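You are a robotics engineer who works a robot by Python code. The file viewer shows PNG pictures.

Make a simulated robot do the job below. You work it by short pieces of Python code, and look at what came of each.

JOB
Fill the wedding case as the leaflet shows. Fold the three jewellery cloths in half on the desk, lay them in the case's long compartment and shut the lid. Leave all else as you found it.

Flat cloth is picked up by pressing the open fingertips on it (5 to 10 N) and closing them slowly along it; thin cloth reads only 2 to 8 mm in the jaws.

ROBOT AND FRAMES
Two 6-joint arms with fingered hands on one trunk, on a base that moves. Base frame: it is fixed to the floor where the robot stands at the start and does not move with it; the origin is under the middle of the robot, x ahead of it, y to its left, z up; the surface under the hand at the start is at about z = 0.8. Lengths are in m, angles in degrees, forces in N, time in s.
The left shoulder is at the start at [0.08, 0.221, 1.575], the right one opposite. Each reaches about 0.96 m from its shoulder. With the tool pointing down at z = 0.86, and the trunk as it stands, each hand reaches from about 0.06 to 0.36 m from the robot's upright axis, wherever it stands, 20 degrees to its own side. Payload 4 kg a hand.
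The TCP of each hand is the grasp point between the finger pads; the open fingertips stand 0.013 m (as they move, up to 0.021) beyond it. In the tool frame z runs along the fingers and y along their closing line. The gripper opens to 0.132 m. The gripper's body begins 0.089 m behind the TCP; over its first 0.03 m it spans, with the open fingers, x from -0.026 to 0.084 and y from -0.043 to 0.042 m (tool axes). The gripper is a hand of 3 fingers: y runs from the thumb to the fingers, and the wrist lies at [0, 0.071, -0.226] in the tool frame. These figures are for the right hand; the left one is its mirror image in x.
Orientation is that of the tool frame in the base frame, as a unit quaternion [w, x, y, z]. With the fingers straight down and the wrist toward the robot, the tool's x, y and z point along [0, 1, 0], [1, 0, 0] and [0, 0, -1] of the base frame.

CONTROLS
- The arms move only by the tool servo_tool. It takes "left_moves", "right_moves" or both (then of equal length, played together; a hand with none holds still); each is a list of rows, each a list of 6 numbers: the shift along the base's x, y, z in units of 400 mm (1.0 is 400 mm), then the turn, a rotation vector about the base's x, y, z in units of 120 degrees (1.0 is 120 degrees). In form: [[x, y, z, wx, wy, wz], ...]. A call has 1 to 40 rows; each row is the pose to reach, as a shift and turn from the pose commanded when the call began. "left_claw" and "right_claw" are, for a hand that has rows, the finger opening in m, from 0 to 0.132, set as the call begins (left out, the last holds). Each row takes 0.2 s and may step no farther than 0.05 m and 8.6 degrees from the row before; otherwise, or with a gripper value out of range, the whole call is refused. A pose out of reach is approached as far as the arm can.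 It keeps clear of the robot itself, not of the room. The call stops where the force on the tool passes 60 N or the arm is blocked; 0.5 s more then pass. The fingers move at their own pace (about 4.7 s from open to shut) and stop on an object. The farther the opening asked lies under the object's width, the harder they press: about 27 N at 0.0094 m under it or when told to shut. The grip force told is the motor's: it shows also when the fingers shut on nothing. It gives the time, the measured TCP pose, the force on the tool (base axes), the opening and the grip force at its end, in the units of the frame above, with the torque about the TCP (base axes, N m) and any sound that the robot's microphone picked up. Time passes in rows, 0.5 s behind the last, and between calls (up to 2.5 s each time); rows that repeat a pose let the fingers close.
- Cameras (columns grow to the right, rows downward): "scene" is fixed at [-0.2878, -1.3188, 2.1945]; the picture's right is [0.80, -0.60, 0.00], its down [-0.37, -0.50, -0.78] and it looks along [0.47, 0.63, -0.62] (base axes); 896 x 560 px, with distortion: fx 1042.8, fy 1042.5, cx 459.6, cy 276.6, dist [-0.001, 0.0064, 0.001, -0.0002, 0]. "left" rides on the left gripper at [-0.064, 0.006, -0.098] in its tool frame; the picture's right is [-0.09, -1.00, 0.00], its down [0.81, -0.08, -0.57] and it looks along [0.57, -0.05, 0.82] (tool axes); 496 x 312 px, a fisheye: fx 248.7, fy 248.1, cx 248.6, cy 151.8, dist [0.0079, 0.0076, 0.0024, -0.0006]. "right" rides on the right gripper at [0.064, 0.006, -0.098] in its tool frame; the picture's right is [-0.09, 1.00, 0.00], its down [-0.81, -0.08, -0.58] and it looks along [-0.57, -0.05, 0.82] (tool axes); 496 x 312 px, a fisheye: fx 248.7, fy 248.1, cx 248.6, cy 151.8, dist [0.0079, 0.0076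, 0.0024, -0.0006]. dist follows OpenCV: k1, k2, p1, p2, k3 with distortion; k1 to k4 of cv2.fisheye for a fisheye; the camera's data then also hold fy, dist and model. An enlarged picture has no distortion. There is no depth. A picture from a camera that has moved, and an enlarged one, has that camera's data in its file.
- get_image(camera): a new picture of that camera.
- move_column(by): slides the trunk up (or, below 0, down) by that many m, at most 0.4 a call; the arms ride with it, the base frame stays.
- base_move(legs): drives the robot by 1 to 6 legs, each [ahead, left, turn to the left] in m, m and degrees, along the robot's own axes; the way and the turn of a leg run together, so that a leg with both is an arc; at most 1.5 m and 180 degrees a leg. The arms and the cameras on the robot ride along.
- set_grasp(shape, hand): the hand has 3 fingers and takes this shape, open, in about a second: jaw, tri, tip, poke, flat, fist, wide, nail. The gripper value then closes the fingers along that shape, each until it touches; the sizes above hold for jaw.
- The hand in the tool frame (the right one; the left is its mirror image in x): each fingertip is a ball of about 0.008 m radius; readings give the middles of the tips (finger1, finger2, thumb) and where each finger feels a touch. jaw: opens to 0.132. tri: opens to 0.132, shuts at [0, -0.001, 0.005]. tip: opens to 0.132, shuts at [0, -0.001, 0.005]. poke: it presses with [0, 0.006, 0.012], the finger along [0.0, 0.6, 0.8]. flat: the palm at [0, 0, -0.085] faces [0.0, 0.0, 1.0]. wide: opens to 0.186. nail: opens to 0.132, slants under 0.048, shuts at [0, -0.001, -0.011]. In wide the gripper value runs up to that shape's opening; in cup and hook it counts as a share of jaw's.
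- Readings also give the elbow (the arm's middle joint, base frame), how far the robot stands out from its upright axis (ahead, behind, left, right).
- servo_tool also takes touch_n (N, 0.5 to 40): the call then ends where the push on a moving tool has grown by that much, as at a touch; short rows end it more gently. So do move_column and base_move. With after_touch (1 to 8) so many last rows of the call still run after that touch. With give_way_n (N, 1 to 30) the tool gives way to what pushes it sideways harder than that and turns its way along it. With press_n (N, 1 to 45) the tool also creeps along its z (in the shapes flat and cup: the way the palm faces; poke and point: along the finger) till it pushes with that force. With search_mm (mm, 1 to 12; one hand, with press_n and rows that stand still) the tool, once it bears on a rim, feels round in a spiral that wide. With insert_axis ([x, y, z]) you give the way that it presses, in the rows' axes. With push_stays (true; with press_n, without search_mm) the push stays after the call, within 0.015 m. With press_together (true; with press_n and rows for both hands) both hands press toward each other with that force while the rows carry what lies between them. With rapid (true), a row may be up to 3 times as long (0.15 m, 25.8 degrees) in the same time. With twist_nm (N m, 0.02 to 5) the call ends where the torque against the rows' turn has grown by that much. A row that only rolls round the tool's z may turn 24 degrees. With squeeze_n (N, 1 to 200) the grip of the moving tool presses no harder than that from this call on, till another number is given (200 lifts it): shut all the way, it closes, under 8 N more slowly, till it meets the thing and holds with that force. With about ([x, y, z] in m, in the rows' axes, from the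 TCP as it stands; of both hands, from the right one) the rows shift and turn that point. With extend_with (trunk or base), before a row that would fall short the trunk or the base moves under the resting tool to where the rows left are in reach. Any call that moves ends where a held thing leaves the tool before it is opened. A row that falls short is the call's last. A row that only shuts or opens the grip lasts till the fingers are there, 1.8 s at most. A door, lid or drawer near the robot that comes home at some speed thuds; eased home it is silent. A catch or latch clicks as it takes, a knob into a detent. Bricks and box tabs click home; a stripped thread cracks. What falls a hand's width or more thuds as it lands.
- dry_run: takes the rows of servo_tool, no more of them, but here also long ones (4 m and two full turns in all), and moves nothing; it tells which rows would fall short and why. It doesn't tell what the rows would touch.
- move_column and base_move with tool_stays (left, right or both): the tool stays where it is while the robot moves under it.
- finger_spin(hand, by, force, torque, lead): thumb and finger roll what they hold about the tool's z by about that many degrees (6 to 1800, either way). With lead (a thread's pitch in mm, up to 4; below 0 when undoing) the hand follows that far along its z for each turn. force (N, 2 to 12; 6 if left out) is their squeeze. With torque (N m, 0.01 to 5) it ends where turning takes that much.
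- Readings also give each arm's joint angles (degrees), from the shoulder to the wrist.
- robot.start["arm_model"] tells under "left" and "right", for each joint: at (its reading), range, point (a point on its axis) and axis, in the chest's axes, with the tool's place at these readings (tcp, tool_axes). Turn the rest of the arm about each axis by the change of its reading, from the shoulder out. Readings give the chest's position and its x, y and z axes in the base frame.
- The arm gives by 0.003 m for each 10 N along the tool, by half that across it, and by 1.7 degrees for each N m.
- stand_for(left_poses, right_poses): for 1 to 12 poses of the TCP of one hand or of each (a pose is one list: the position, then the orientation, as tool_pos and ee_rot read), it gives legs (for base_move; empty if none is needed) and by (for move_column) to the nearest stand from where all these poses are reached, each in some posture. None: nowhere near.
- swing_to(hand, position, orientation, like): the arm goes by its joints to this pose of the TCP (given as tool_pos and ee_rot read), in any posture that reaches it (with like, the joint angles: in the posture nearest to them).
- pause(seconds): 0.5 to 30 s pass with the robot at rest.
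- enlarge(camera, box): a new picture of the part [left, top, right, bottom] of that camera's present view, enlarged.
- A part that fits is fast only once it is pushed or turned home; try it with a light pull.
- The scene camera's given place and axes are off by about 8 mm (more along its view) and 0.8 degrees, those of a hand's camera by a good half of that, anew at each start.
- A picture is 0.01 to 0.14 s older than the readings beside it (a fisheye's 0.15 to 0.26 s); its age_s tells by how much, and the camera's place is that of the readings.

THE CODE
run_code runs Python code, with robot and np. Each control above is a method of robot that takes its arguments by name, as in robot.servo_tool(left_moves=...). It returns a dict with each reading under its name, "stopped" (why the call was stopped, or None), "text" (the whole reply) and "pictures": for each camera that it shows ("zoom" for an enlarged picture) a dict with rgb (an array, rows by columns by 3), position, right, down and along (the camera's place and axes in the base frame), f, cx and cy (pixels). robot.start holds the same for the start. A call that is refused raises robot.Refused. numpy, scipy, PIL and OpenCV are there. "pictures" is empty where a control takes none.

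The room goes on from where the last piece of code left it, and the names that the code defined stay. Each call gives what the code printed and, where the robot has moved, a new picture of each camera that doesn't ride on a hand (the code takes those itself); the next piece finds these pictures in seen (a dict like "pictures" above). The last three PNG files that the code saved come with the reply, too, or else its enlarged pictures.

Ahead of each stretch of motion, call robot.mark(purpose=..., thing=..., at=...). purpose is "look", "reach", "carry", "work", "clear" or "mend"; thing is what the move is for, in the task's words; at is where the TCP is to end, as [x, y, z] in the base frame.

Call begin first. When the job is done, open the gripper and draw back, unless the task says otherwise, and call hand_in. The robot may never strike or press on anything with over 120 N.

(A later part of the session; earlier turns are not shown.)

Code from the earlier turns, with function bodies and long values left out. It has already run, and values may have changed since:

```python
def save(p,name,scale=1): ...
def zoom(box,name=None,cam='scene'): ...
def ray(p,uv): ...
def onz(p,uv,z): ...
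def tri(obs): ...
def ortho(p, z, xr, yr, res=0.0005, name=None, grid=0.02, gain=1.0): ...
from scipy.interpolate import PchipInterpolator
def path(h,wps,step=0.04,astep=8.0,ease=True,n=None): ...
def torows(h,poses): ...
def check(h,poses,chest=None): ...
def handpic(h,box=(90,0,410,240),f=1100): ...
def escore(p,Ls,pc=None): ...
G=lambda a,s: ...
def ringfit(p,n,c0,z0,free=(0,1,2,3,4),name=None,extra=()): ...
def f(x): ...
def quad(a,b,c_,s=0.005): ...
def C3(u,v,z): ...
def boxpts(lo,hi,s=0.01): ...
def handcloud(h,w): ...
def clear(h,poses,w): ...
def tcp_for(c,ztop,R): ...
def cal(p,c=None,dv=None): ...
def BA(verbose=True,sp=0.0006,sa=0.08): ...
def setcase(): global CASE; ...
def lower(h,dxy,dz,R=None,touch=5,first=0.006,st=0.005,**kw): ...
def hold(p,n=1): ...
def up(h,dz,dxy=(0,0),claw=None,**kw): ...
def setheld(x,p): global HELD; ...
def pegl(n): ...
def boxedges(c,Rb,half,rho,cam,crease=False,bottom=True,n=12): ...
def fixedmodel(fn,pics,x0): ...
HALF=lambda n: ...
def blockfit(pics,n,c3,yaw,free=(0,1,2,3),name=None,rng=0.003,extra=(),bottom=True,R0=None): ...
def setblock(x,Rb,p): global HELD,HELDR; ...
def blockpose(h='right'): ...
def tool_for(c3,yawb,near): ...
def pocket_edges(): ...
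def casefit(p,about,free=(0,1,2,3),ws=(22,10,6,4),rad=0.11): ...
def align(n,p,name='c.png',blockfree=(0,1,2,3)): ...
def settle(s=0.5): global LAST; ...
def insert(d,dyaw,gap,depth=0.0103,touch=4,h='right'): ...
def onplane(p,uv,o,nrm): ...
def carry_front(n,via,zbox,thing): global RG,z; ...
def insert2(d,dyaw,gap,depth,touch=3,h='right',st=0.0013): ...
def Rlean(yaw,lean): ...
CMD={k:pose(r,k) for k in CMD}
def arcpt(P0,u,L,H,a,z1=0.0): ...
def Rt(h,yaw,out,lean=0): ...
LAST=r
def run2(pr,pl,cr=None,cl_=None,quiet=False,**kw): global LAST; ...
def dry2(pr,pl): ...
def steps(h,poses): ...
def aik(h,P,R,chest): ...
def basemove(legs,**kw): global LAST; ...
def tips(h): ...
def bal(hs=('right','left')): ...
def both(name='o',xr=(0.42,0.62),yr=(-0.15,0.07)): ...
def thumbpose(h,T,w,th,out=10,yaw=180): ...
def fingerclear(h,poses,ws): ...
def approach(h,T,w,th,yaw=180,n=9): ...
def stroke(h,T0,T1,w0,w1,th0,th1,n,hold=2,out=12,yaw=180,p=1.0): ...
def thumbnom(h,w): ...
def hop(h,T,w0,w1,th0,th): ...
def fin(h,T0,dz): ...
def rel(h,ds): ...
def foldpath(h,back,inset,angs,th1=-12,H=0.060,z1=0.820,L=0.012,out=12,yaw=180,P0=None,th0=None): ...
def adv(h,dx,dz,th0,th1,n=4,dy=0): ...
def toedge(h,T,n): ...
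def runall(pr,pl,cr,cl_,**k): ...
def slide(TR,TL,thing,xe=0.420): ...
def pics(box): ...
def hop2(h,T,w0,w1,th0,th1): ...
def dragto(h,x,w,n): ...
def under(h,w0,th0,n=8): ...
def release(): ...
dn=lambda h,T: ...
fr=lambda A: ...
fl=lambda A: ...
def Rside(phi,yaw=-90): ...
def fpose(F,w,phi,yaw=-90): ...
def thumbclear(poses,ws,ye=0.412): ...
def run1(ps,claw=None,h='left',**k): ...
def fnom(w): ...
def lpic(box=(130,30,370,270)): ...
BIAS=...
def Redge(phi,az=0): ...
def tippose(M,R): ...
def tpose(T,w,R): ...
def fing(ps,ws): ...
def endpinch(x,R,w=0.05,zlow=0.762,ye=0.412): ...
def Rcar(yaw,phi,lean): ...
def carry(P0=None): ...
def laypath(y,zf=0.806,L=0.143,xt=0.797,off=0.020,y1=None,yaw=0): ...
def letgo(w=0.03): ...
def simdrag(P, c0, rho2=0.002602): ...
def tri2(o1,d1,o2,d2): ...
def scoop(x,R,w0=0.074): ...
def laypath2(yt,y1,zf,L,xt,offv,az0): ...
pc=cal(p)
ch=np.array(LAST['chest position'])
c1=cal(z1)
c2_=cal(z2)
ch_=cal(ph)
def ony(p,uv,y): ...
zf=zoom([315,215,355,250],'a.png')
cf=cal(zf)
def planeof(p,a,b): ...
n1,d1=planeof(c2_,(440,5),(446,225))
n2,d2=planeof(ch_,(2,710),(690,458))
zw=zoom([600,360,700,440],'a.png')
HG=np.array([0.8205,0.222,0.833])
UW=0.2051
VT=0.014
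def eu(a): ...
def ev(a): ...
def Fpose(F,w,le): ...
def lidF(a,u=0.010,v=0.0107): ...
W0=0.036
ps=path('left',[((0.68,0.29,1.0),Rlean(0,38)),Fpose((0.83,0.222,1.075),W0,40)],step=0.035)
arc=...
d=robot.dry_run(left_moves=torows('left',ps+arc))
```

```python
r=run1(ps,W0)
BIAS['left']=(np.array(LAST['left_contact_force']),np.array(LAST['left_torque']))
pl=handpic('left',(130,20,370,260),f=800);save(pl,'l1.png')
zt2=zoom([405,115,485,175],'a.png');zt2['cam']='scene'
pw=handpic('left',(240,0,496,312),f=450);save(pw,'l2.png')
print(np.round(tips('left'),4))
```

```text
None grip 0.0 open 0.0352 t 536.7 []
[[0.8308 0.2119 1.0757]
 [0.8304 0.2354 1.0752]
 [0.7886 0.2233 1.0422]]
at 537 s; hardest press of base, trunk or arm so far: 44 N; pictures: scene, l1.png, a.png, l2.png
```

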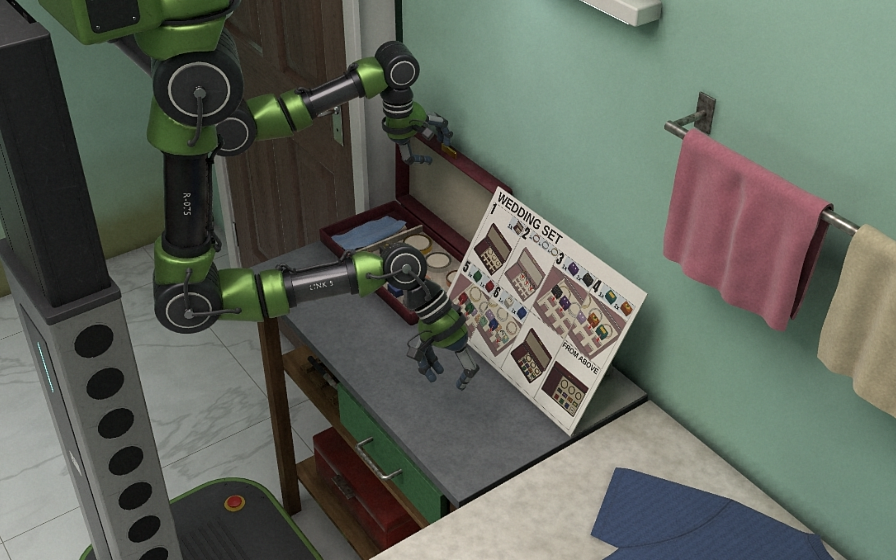

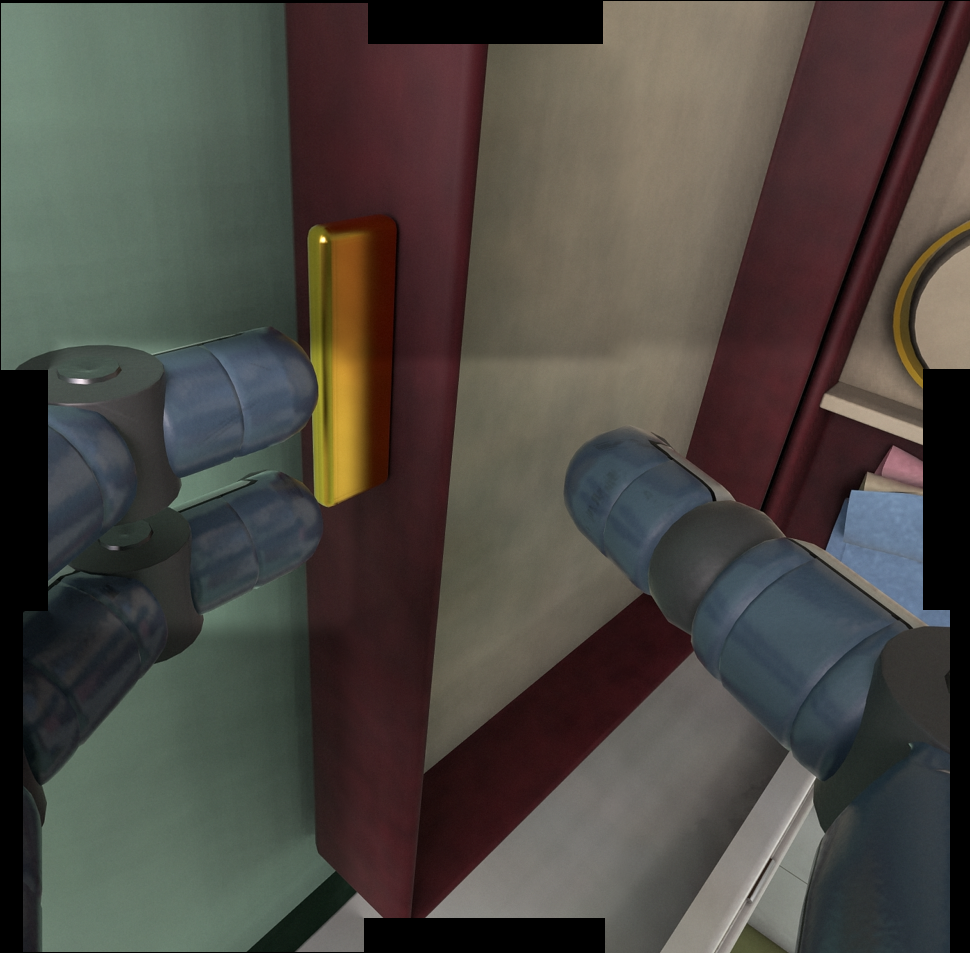

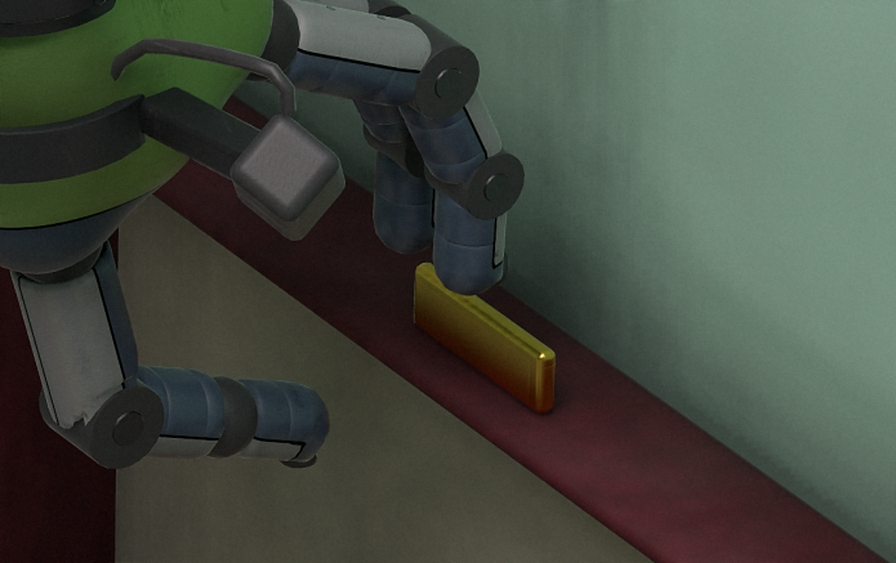

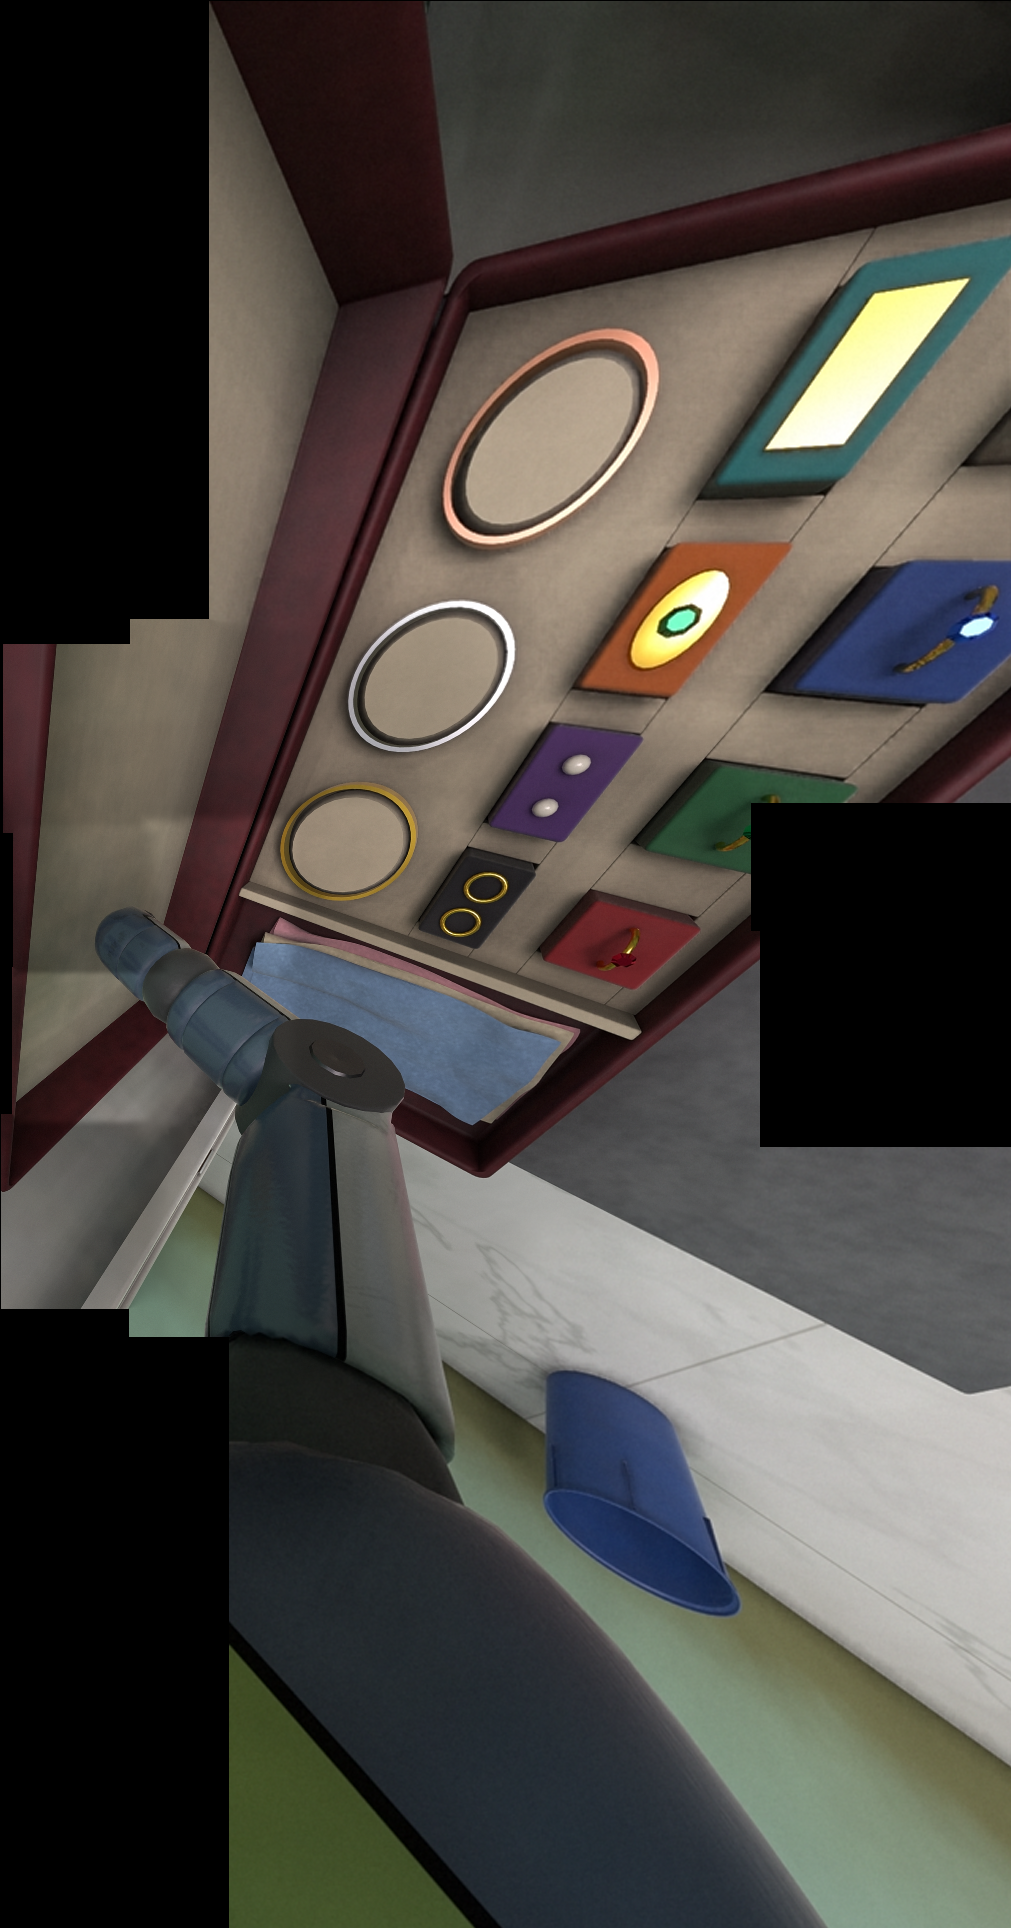

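```python
c1=cal(zt2);c2=cal(pl)
for nm,a,b in (('top near right',(542,356),(323,239)),('top near left',(417,272),(333,500)),('bottom near right',(538,411),(396,222)),('bottom near left',(415,321),(388,479))):
    X,e=tri([(c1,a),(c2,b)]);print(nm,np.round(X,4),np.round(e,4))
zl=zoom([440,180,650,440],'a.png')
zl2=zoom([535,365,600,425],'b.png')
ortho(cal(pw),0.83,(0.60,0.83),(0.03,0.41),res=0.0004,name='c.png',grid=0)
```

```text
top near right [0.8408 0.1973 1.0528] [0.0003 0.0003]
top near left [0.84   0.2437 1.0527] [0.0004 0.0004]
bottom near right [0.8389 0.1964 1.0394] [0.0001 0.0001]
bottom near left [0.8408 0.246  1.0381] [0. 0.]
at 537 s; hardest press of base, trunk or arm so far: 44 N; pictures: a.png, b.png, c.png
```

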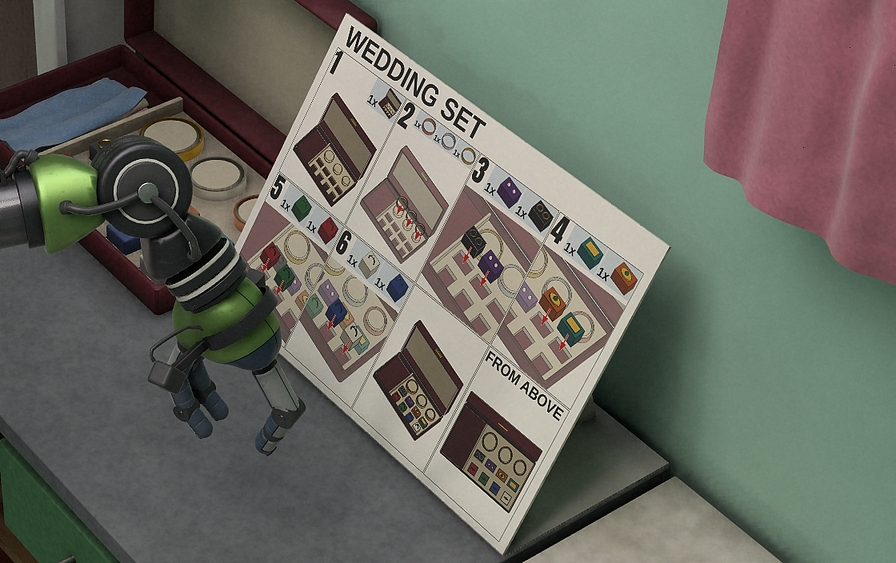

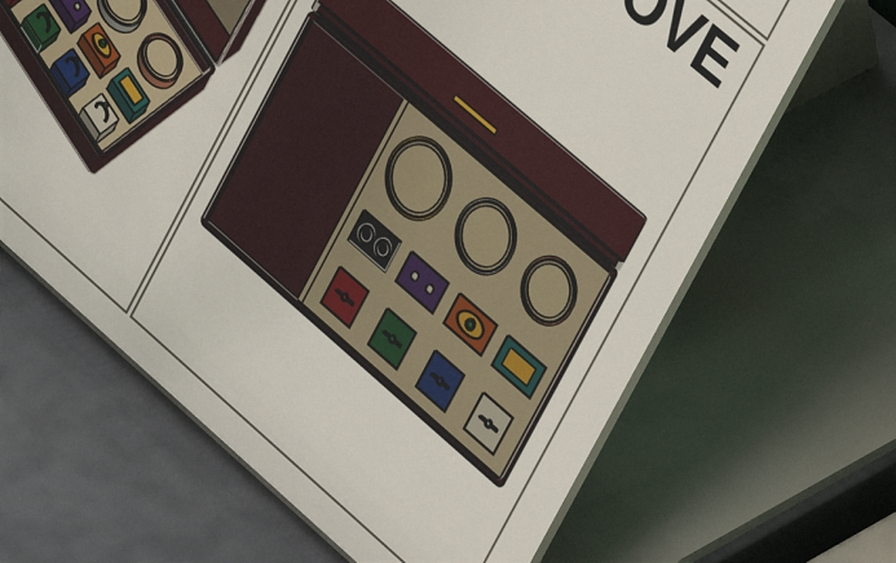

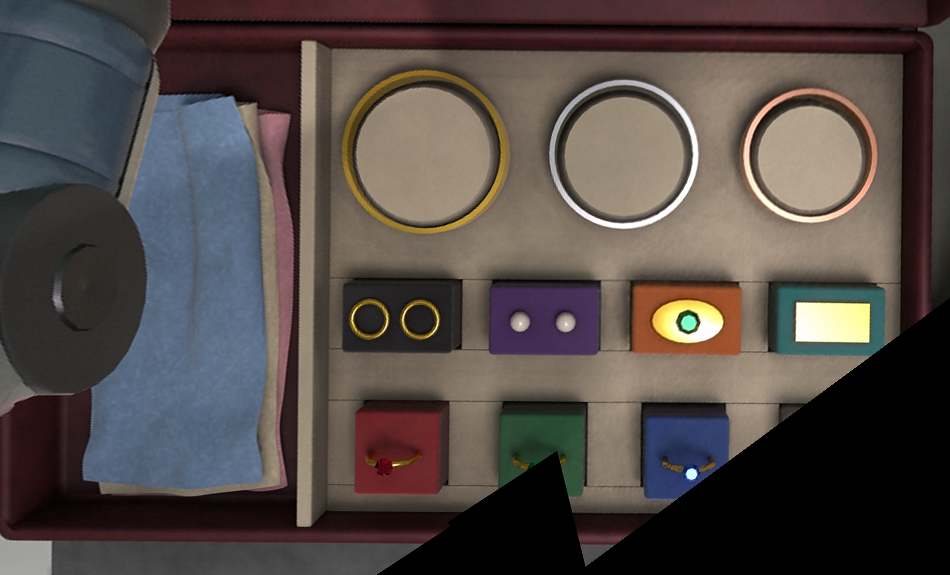

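```python
HG=np.array([0.8205,0.2205,0.833]);UW=0.2060
F0=lidF(92.2,u=0.0108,v=0.0125);print(F0)
ps=path('left',[Fpose((0.850,0.2207,1.070),W0,40),Fpose((F0[0]+0.0005,0.2205,1.061),W0,40),Fpose(F0,W0,40)],n=6)
m=check('left',ps);print(steps('left',ps));assert m>1
r=run1(ps,W0,touch_n=4)
print(np.array(LAST['left_contact_force'])-BIAS['left'][0],np.round(tips('left'),4),[l for l in LAST['text'].split('\n') if 'touch' in l])
pl=handpic('left',(130,20,370,260),f=800);save(pl,'l1.png')
zt2=zoom([405,115,485,175],'a.png');zt2['cam']='scene'
```

```text
[0.85530294 0.2205     1.04862292]
rows 6 min margin 9.3 at 0 [ -16.   28.    0.   77.   -0. -106.   16.] end [-15.  30.   0.  69.   0. -99.  15.] max dq 3.0
(np.float64(0.0091), np.float64(0.15))
None grip 0.1 open 0.0352 t 538.9 []
[0.1 0.1 0.3] [[0.856  0.209  1.0492]
 [0.8558 0.2325 1.0486]
 [0.8142 0.2207 1.0153]] []
at 539 s; hardest press of base, trunk or arm so far: 44 N; pictures: scene, l1.png, a.png
```

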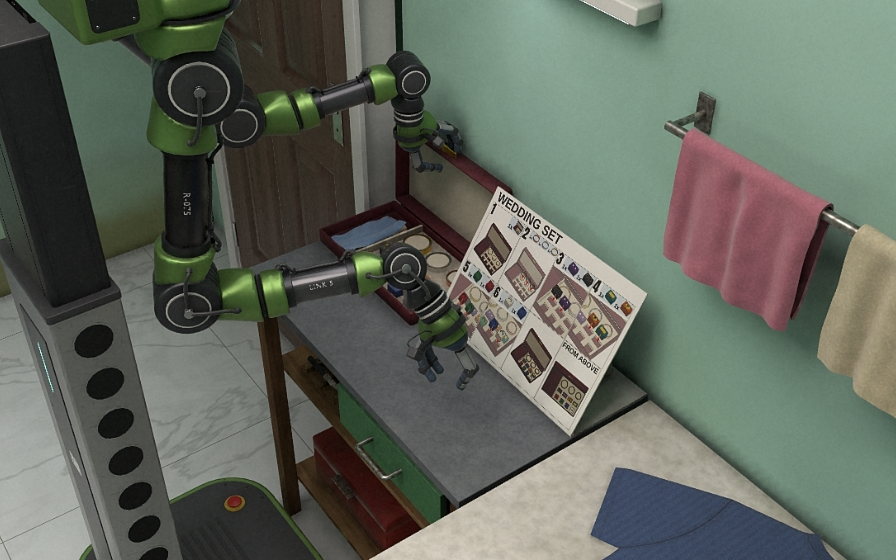

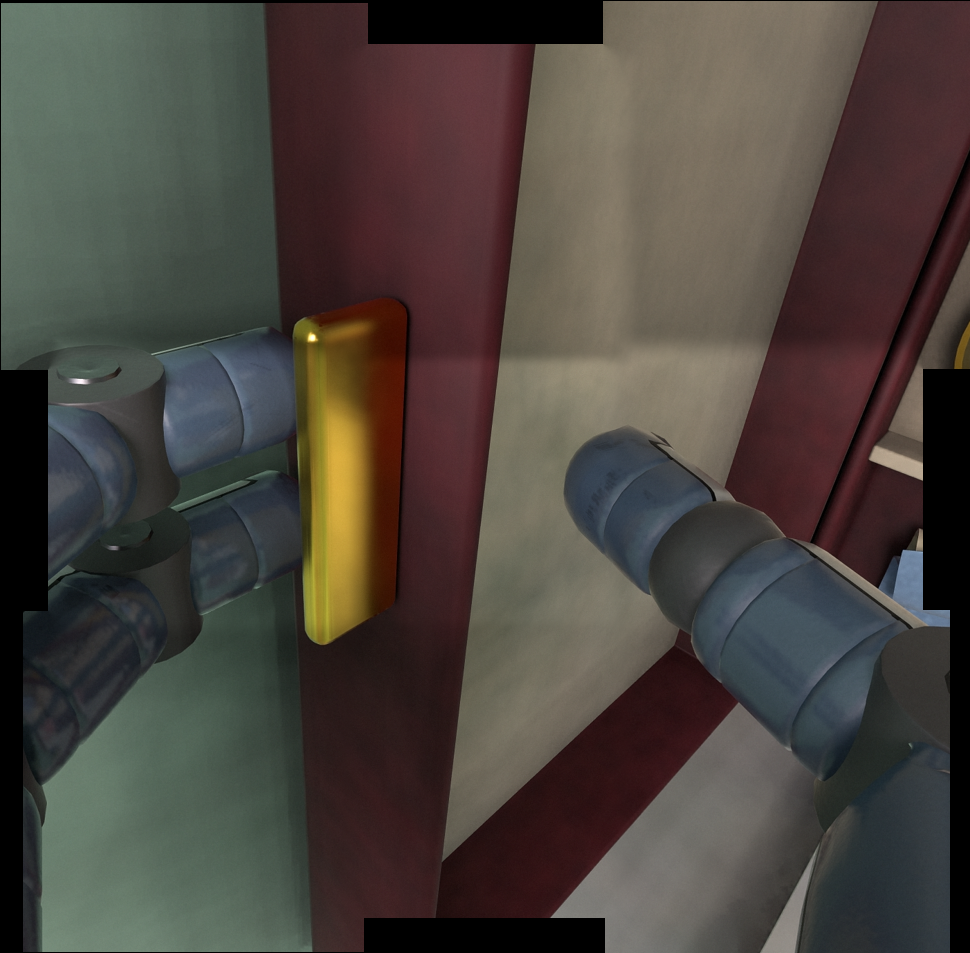

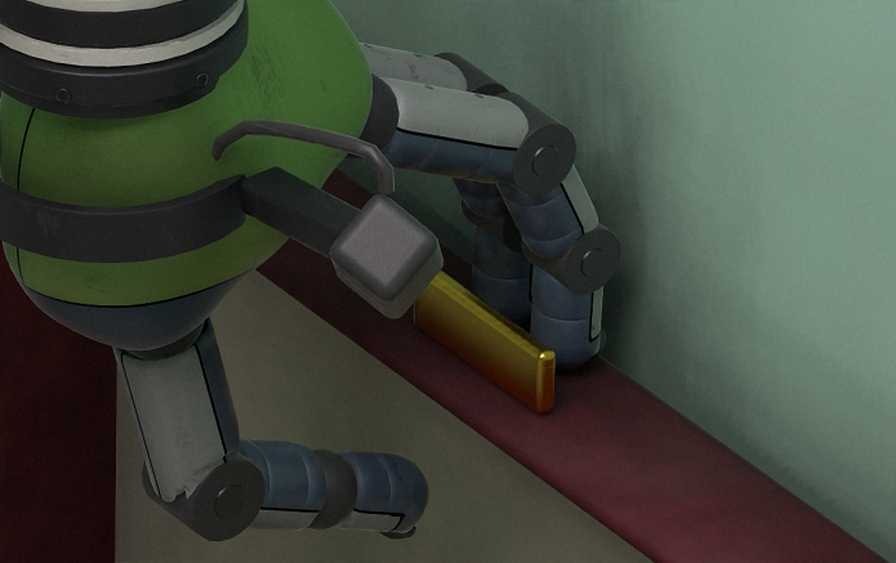

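```python
leanf=PchipInterpolator([0,10,20,30,40,50,60,70,80,92.2],[71,70.5,67,59.5,50,41.5,37.5,37,38,40])
robot.mark(purpose='work',thing='lid',at=[0.606,0.2205,0.849])
al=[91.3,89.3,86.3,82.7,79,75.3,71.6,68,64.6,62]
wl=[0.031,0.026]+[0.025]*8
ps=[Fpose(lidF(a,u=0.0108,v=0.0112),w,float(leanf(a))) for a,w in zip(al,wl)]
m=check('left',ps);print(steps('left',ps));assert m>1
r=run1(ps,0.025)
print(np.array(LAST['left_contact_force'])-BIAS['left'][0],np.round(tips('left'),4),[l for l in LAST['text'].split('\n') if 'touch' in l])
pl=handpic('left',(130,20,370,260),f=800);save(pl,'l1.png')
zt2=zoom([360,115,470,215],'a.png');zt2['cam']='scene'
```

```text
rows 10 min margin 5.2 at 8 [ -18.   16.    0.   91.    1. -110.   18.] end [ -19.   15.    0.   92.    1. -110.   19.] max dq 3.0
(np.float64(0.0142), np.float64(0.56))
None grip 0.0 open 0.0255 t 541.3 []
[0.6 0.3 0.4] [[0.7409 0.2077 1.0369]
 [0.7397 0.2328 1.038 ]
 [0.706  0.2204 1.0127]] []
at 541 s; hardest press of base, trunk or arm so far: 44 N; pictures: scene, l1.png, a.png
```

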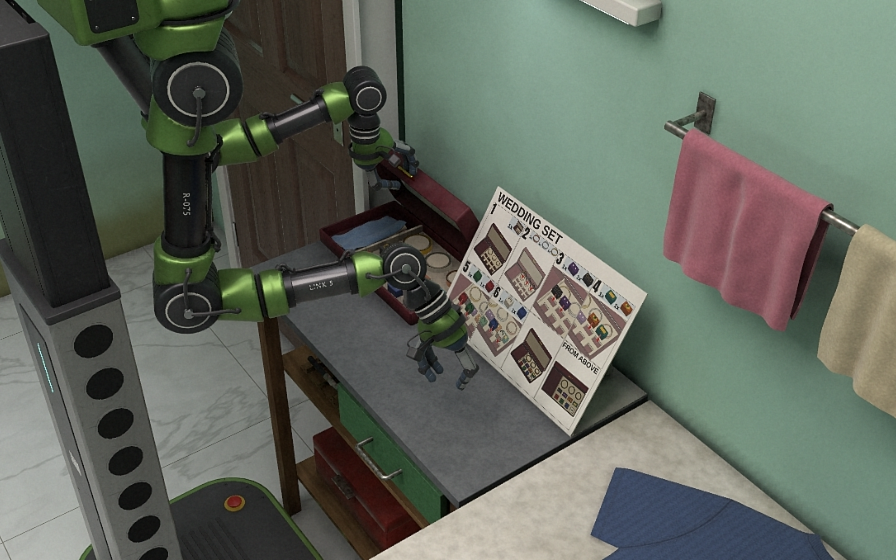

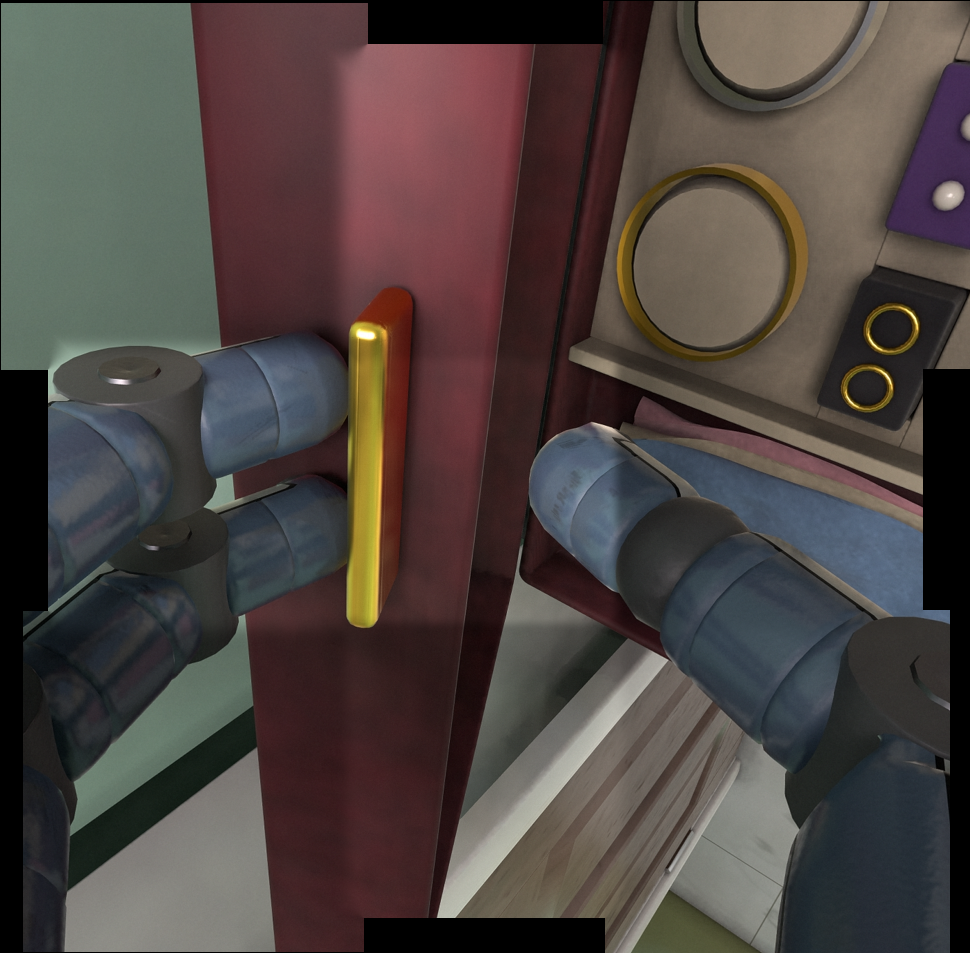

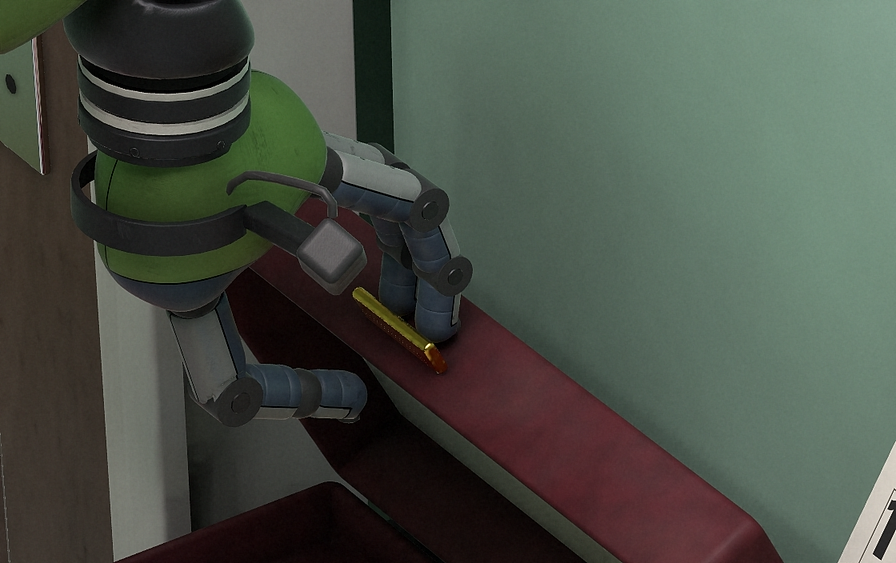

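```python
al=[60,56.8,53.2,49.5,45.8,42,38.2,34.4,30.6,26.8,23,19.4,16.2,13.6,12]
wl=[0.022,0.018,0.014,0.010,0.007]+[0.005]*10
uf=lambda a: float(np.interp(a,[0,12,25,62],[0.0092,0.0095,0.0105,0.0112]))
ps=[Fpose(lidF(a,u=uf(a),v=0.0108),w,float(leanf(a))) for a,w in zip(al,wl)]
m=check('left',ps);print(steps('left',ps));assert m>1
r=run1(ps,0.0,squeeze_n=5)
print(np.array(LAST['left_contact_force'])-BIAS['left'][0],np.round(tips('left'),4),[l for l in LAST['text'].split('\n') if 'touch' in l])
pl=handpic('left',(130,20,370,260),f=800);save(pl,'l1.png')
zt2=zoom([300,190,470,330],'a.png');zt2['cam']='scene'
```

```text
rows 15 min margin 5.6 at 0 [ -19.   14.    0.   93.    1. -109.   19.] end [-34. -13.   0.  88. -21. -51.  44.] max dq 7.0
(np.float64(0.0147), np.float64(3.74))
None grip 4.9 open 0.0053 t 544.8 []
[-0.5  1.  -0.6] [[0.6133 0.2087 0.9016]
 [0.6135 0.2336 0.9015]
 [0.6071 0.2211 0.8833]] ['left_touch: [[-0.014, 0.005, 0.0096], [0.0092, 0.0058, 0.0115], [-0.0005, -0.002, 0.0027]]']
at 545 s; hardest press of base, trunk or arm so far: 44 N; pictures: scene, l1.png, a.png
```

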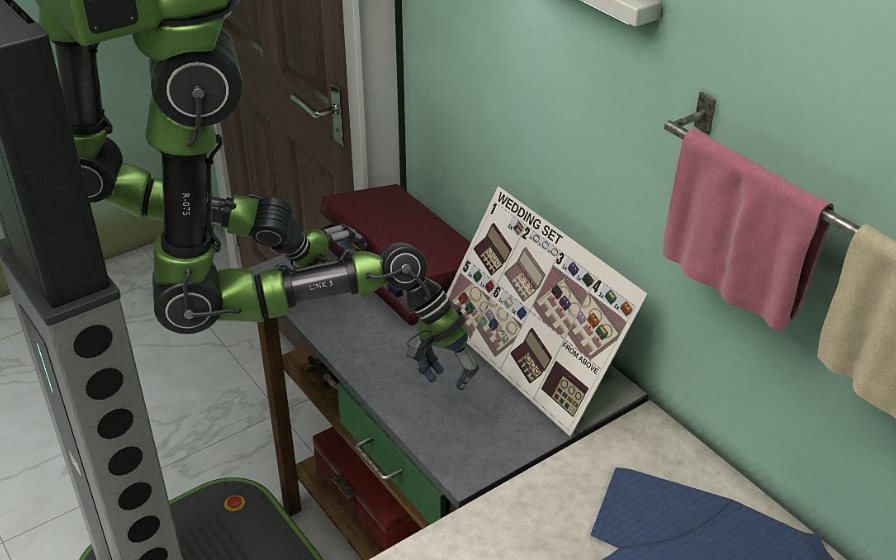

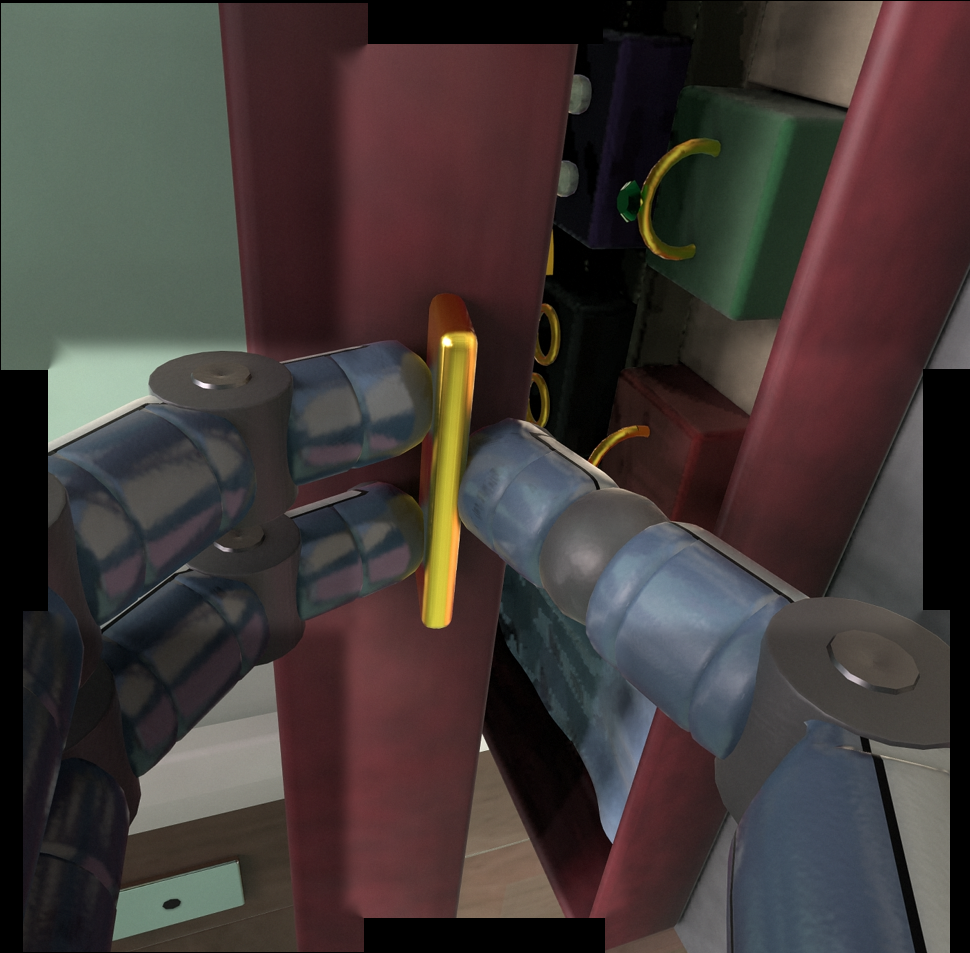

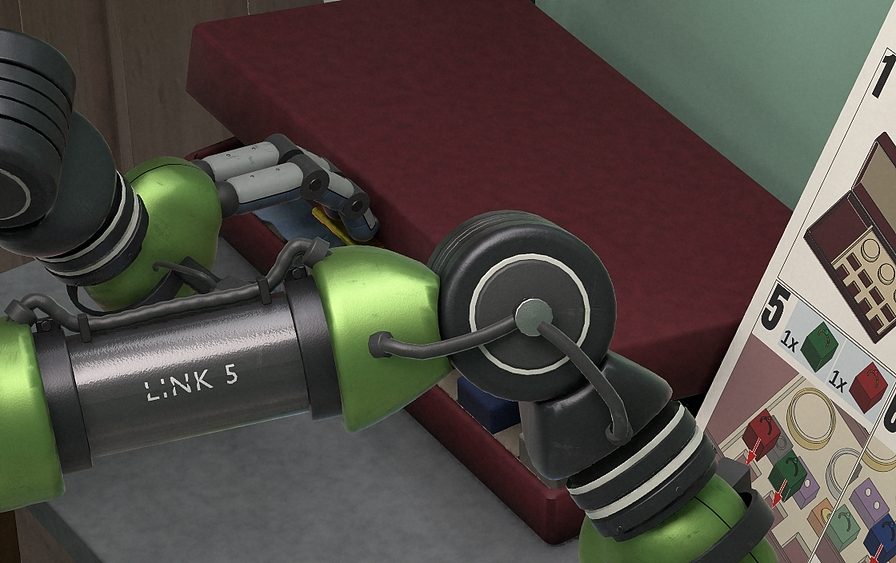

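```python
al=[10,7.5,5,3,1.6,0.7,0,-0.6,-1.1]
ps=[Fpose(lidF(a,u=uf(a),v=0.0108),0.005,70.5) for a in al]
m=check('left',ps);print(steps('left',ps));assert m>1
r=run1(ps,touch_n=4)
print(LAST['text'])
print(np.array(LAST['left_contact_force'])-BIAS['left'][0],np.round(tips('left'),4))
pl=handpic('left',(130,20,370,260),f=800);save(pl,'l1.png')
zt2=zoom([300,190,470,330],'a.png');zt2['cam']='scene'
```

```text
rows 9 min margin 52.9 at 0 [-34. -13.   0.  86. -22. -49.  45.] end [-35. -11.   0.  77. -25. -43.  50.] max dq 2.0
(np.float64(0.0095), np.float64(0.3))
stopped in row 9 (left hand): the force on the tool changed by as much as was asked; the commanded pose now lies on the row's line, as far along as the tool got grip 5.0 open 0.0053 t 547.7 []
time: 547.7
left_tool_pos: [0.5974, 0.221, 0.8499]
left_ee_rot: [0.41, 0.577, 0.577, 0.408]
left_contact_force: [-0.9, 2.5, -1.5]
left_torque: [-0.25, -0.38, -0.27]
left_opening: 0.0053
left_grasp_force: 5.0
left_shape: jaw
left_fingertips: [[-0.0124, 0.0096, 0.0043], [0.0125, 0.0095, 0.0046], [0.0, -0.0098, 0.0047]]
left_touch: [[-0.0131, 0.0051, 0.0088], [0.0102, 0.0059, 0.0101], [-0.0007, -0.0037, 0.0019]]
left_joint angles: [-35.7, -11.5, 0.0, 78.0, -25.4, -43.4, 50.5]
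left_elbow: [0.164, 0.395, 1.163]
right_tool_pos: [0.4999, -0.2388, 0.9301]
right_ee_rot: [0.043, -0.173, 0.984, -0.007]
right_contact_force: [-0.9, -0.5, 0.2]
right_torque: [0.09, -0.13, 0.03]
right_opening: 0.035
right_grasp_force: 0.1
right_shape: tip
right_fingertips: [[0.0113, 0.026, 0.0056], [-0.0113, 0.026, 0.0049], [0.0009, -0.0269, 0.0042]]
right_joint angles: [22.0, -15.8, 0.0, 109.9, -30.3, -64.2, -124.0]
right_elbow: [0.136, -0.045, 1.167]
left joints allow a turn about the tool's z of: [210.0, -40.0]
trunk travel left (down, up): [-0.791, 0.049]
robot x, y, heading: [0.1173, 0.1538, 0.5]
stands out: [0.5, 0.29, 0.32, 0.46]
chest position: [0.1171, 0.1511, 1.5379]
chest axes: [[1.0, 0.0043, -0.0009], [-0.0043, 1.0, 0.0002], [0.0009, -0.0002, 1.0]]
hardest press of base, trunk or arm so far: 44 N
stopped in row 9 (left hand): the force on the tool changed by as much as was asked; the commanded pose now lies on the row's line, as far along as the tool got
[-0.6  2.   0. ] [[0.6046 0.2086 0.8576]
 [0.6049 0.2335 0.8573]
 [0.5986 0.221  0.8391]]
at 548 s; hardest press of base, trunk or arm so far: 44 N; pictures: scene, l1.png, a.png
```

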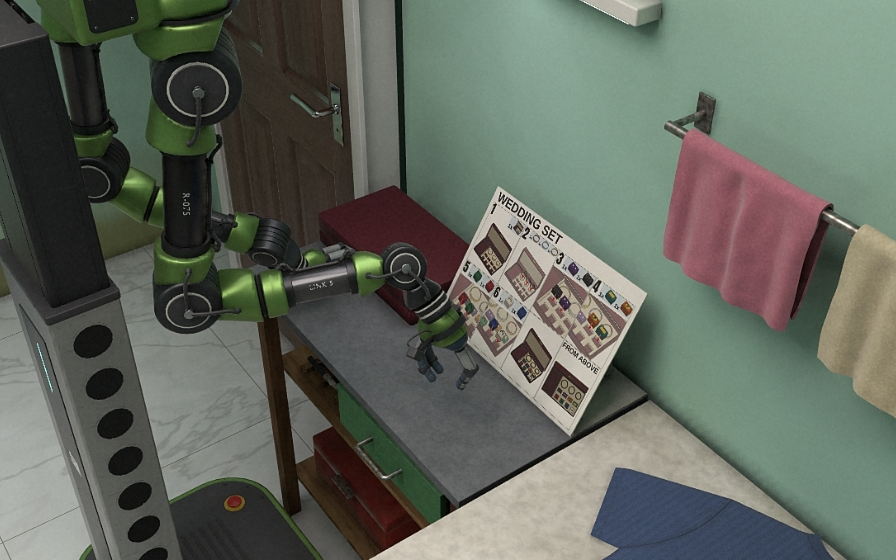

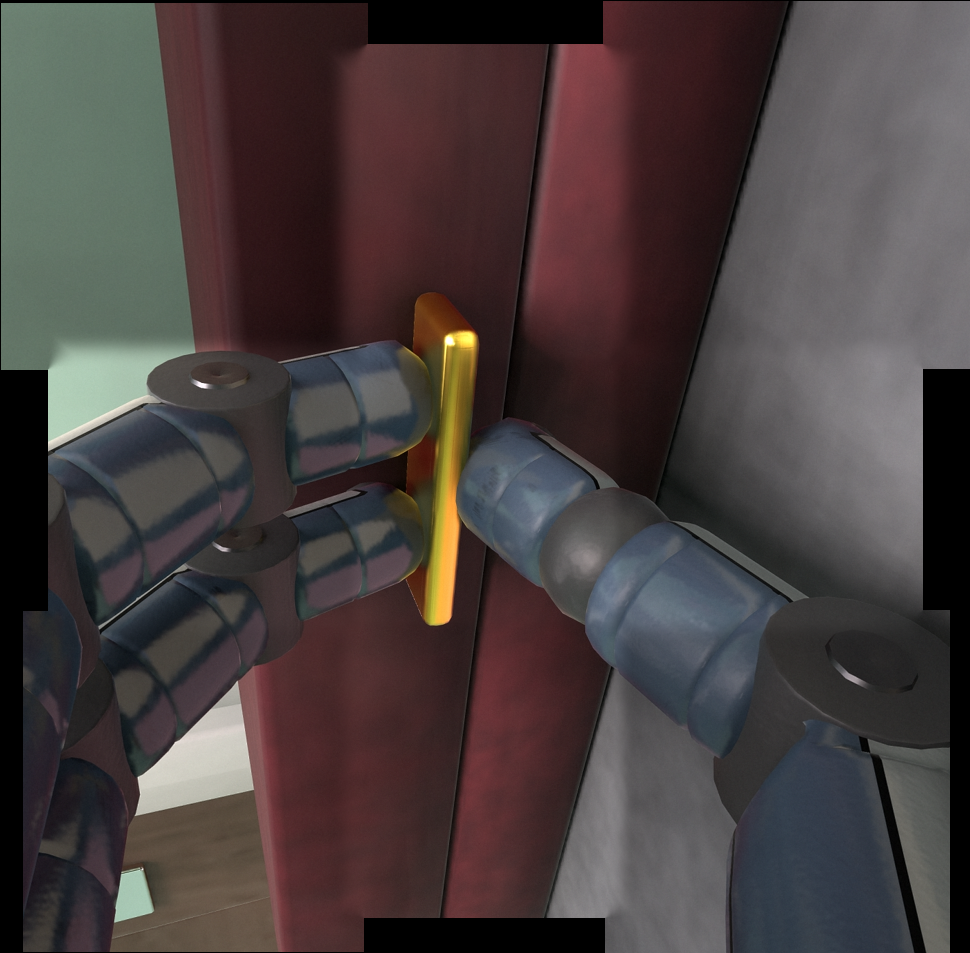

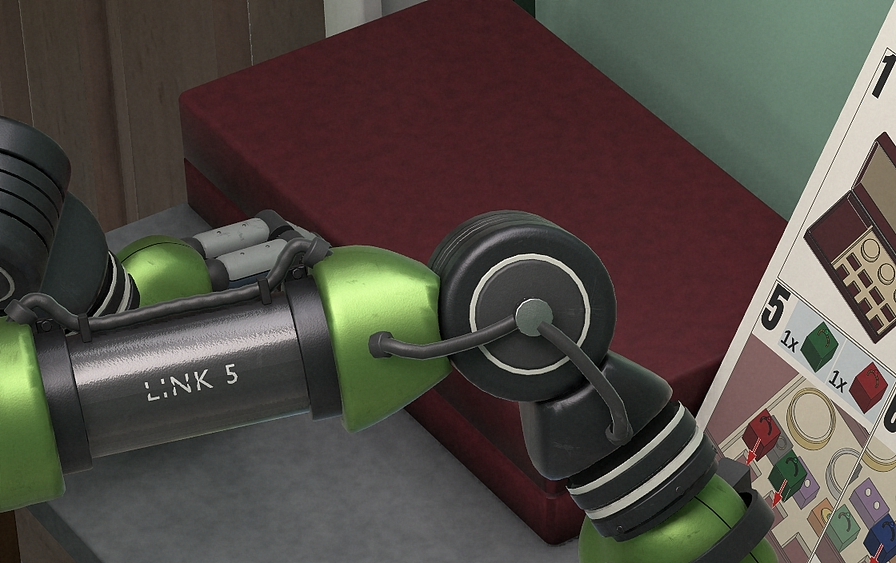

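```python
robot.mark(purpose='clear',thing='lid',at=[0.50,0.25,0.94])
T0=thumbnom('left',0.0053)
K=[(-0.001,0,-0.001,0.009,70.5),(-0.006,0,-0.002,0.015,70.5),(-0.017,0,0.000,0.021,70.5),(-0.034,0.003,0.011,0.026,69),(-0.056,0.010,0.030,0.032,66),(-0.080,0.019,0.052,0.037,63),(-0.098,0.026,0.068,0.043,61),(-0.106,0.029,0.075,0.045,60)]
ps=[tpose(T0+[dx,dy,dz],w,Rlean(0,le)) for dx,dy,dz,w,le in K]
m=check('left',ps);print(steps('left',ps));assert m>1
d=robot.dry_run(left_moves=torows('left',ps));print(d['text'][:200])
assert d['text'].startswith('every row is in reach')
r=run1(ps,0.045)
print(CMD['left'][0],LAST['left_contact_force'])
pl=handpic('left',(60,0,420,280),f=550);save(pl,'l1.png')
z=zoom([300,175,480,335],'a.png');z['cam']='scene'
z2=zoom([312,205,352,255],'b.png')
```

```text
rows 8 min margin 35.0 at 7 [-39. -28.   0. 112. -13. -69.  42.] end [-39. -28.   0. 112. -13. -69.  42.] max dq 8.0
(np.float64(0.0334), np.float64(3.0))
every row is in reach
left fingertips at the last pose, as now bent (base frame): [[0.512, 0.237, 0.948], [0.512, 0.261, 0.948], [0.503, 0.249, 0.932]]
None grip 0.2 open 0.0453 t 549.7 []
[0.5034 0.2494 0.9428] [0.4, 1.0, -2.2]
at 550 s; hardest press of base, trunk or arm so far: 44 N; pictures: scene, l1.png, a.png, b.png
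```

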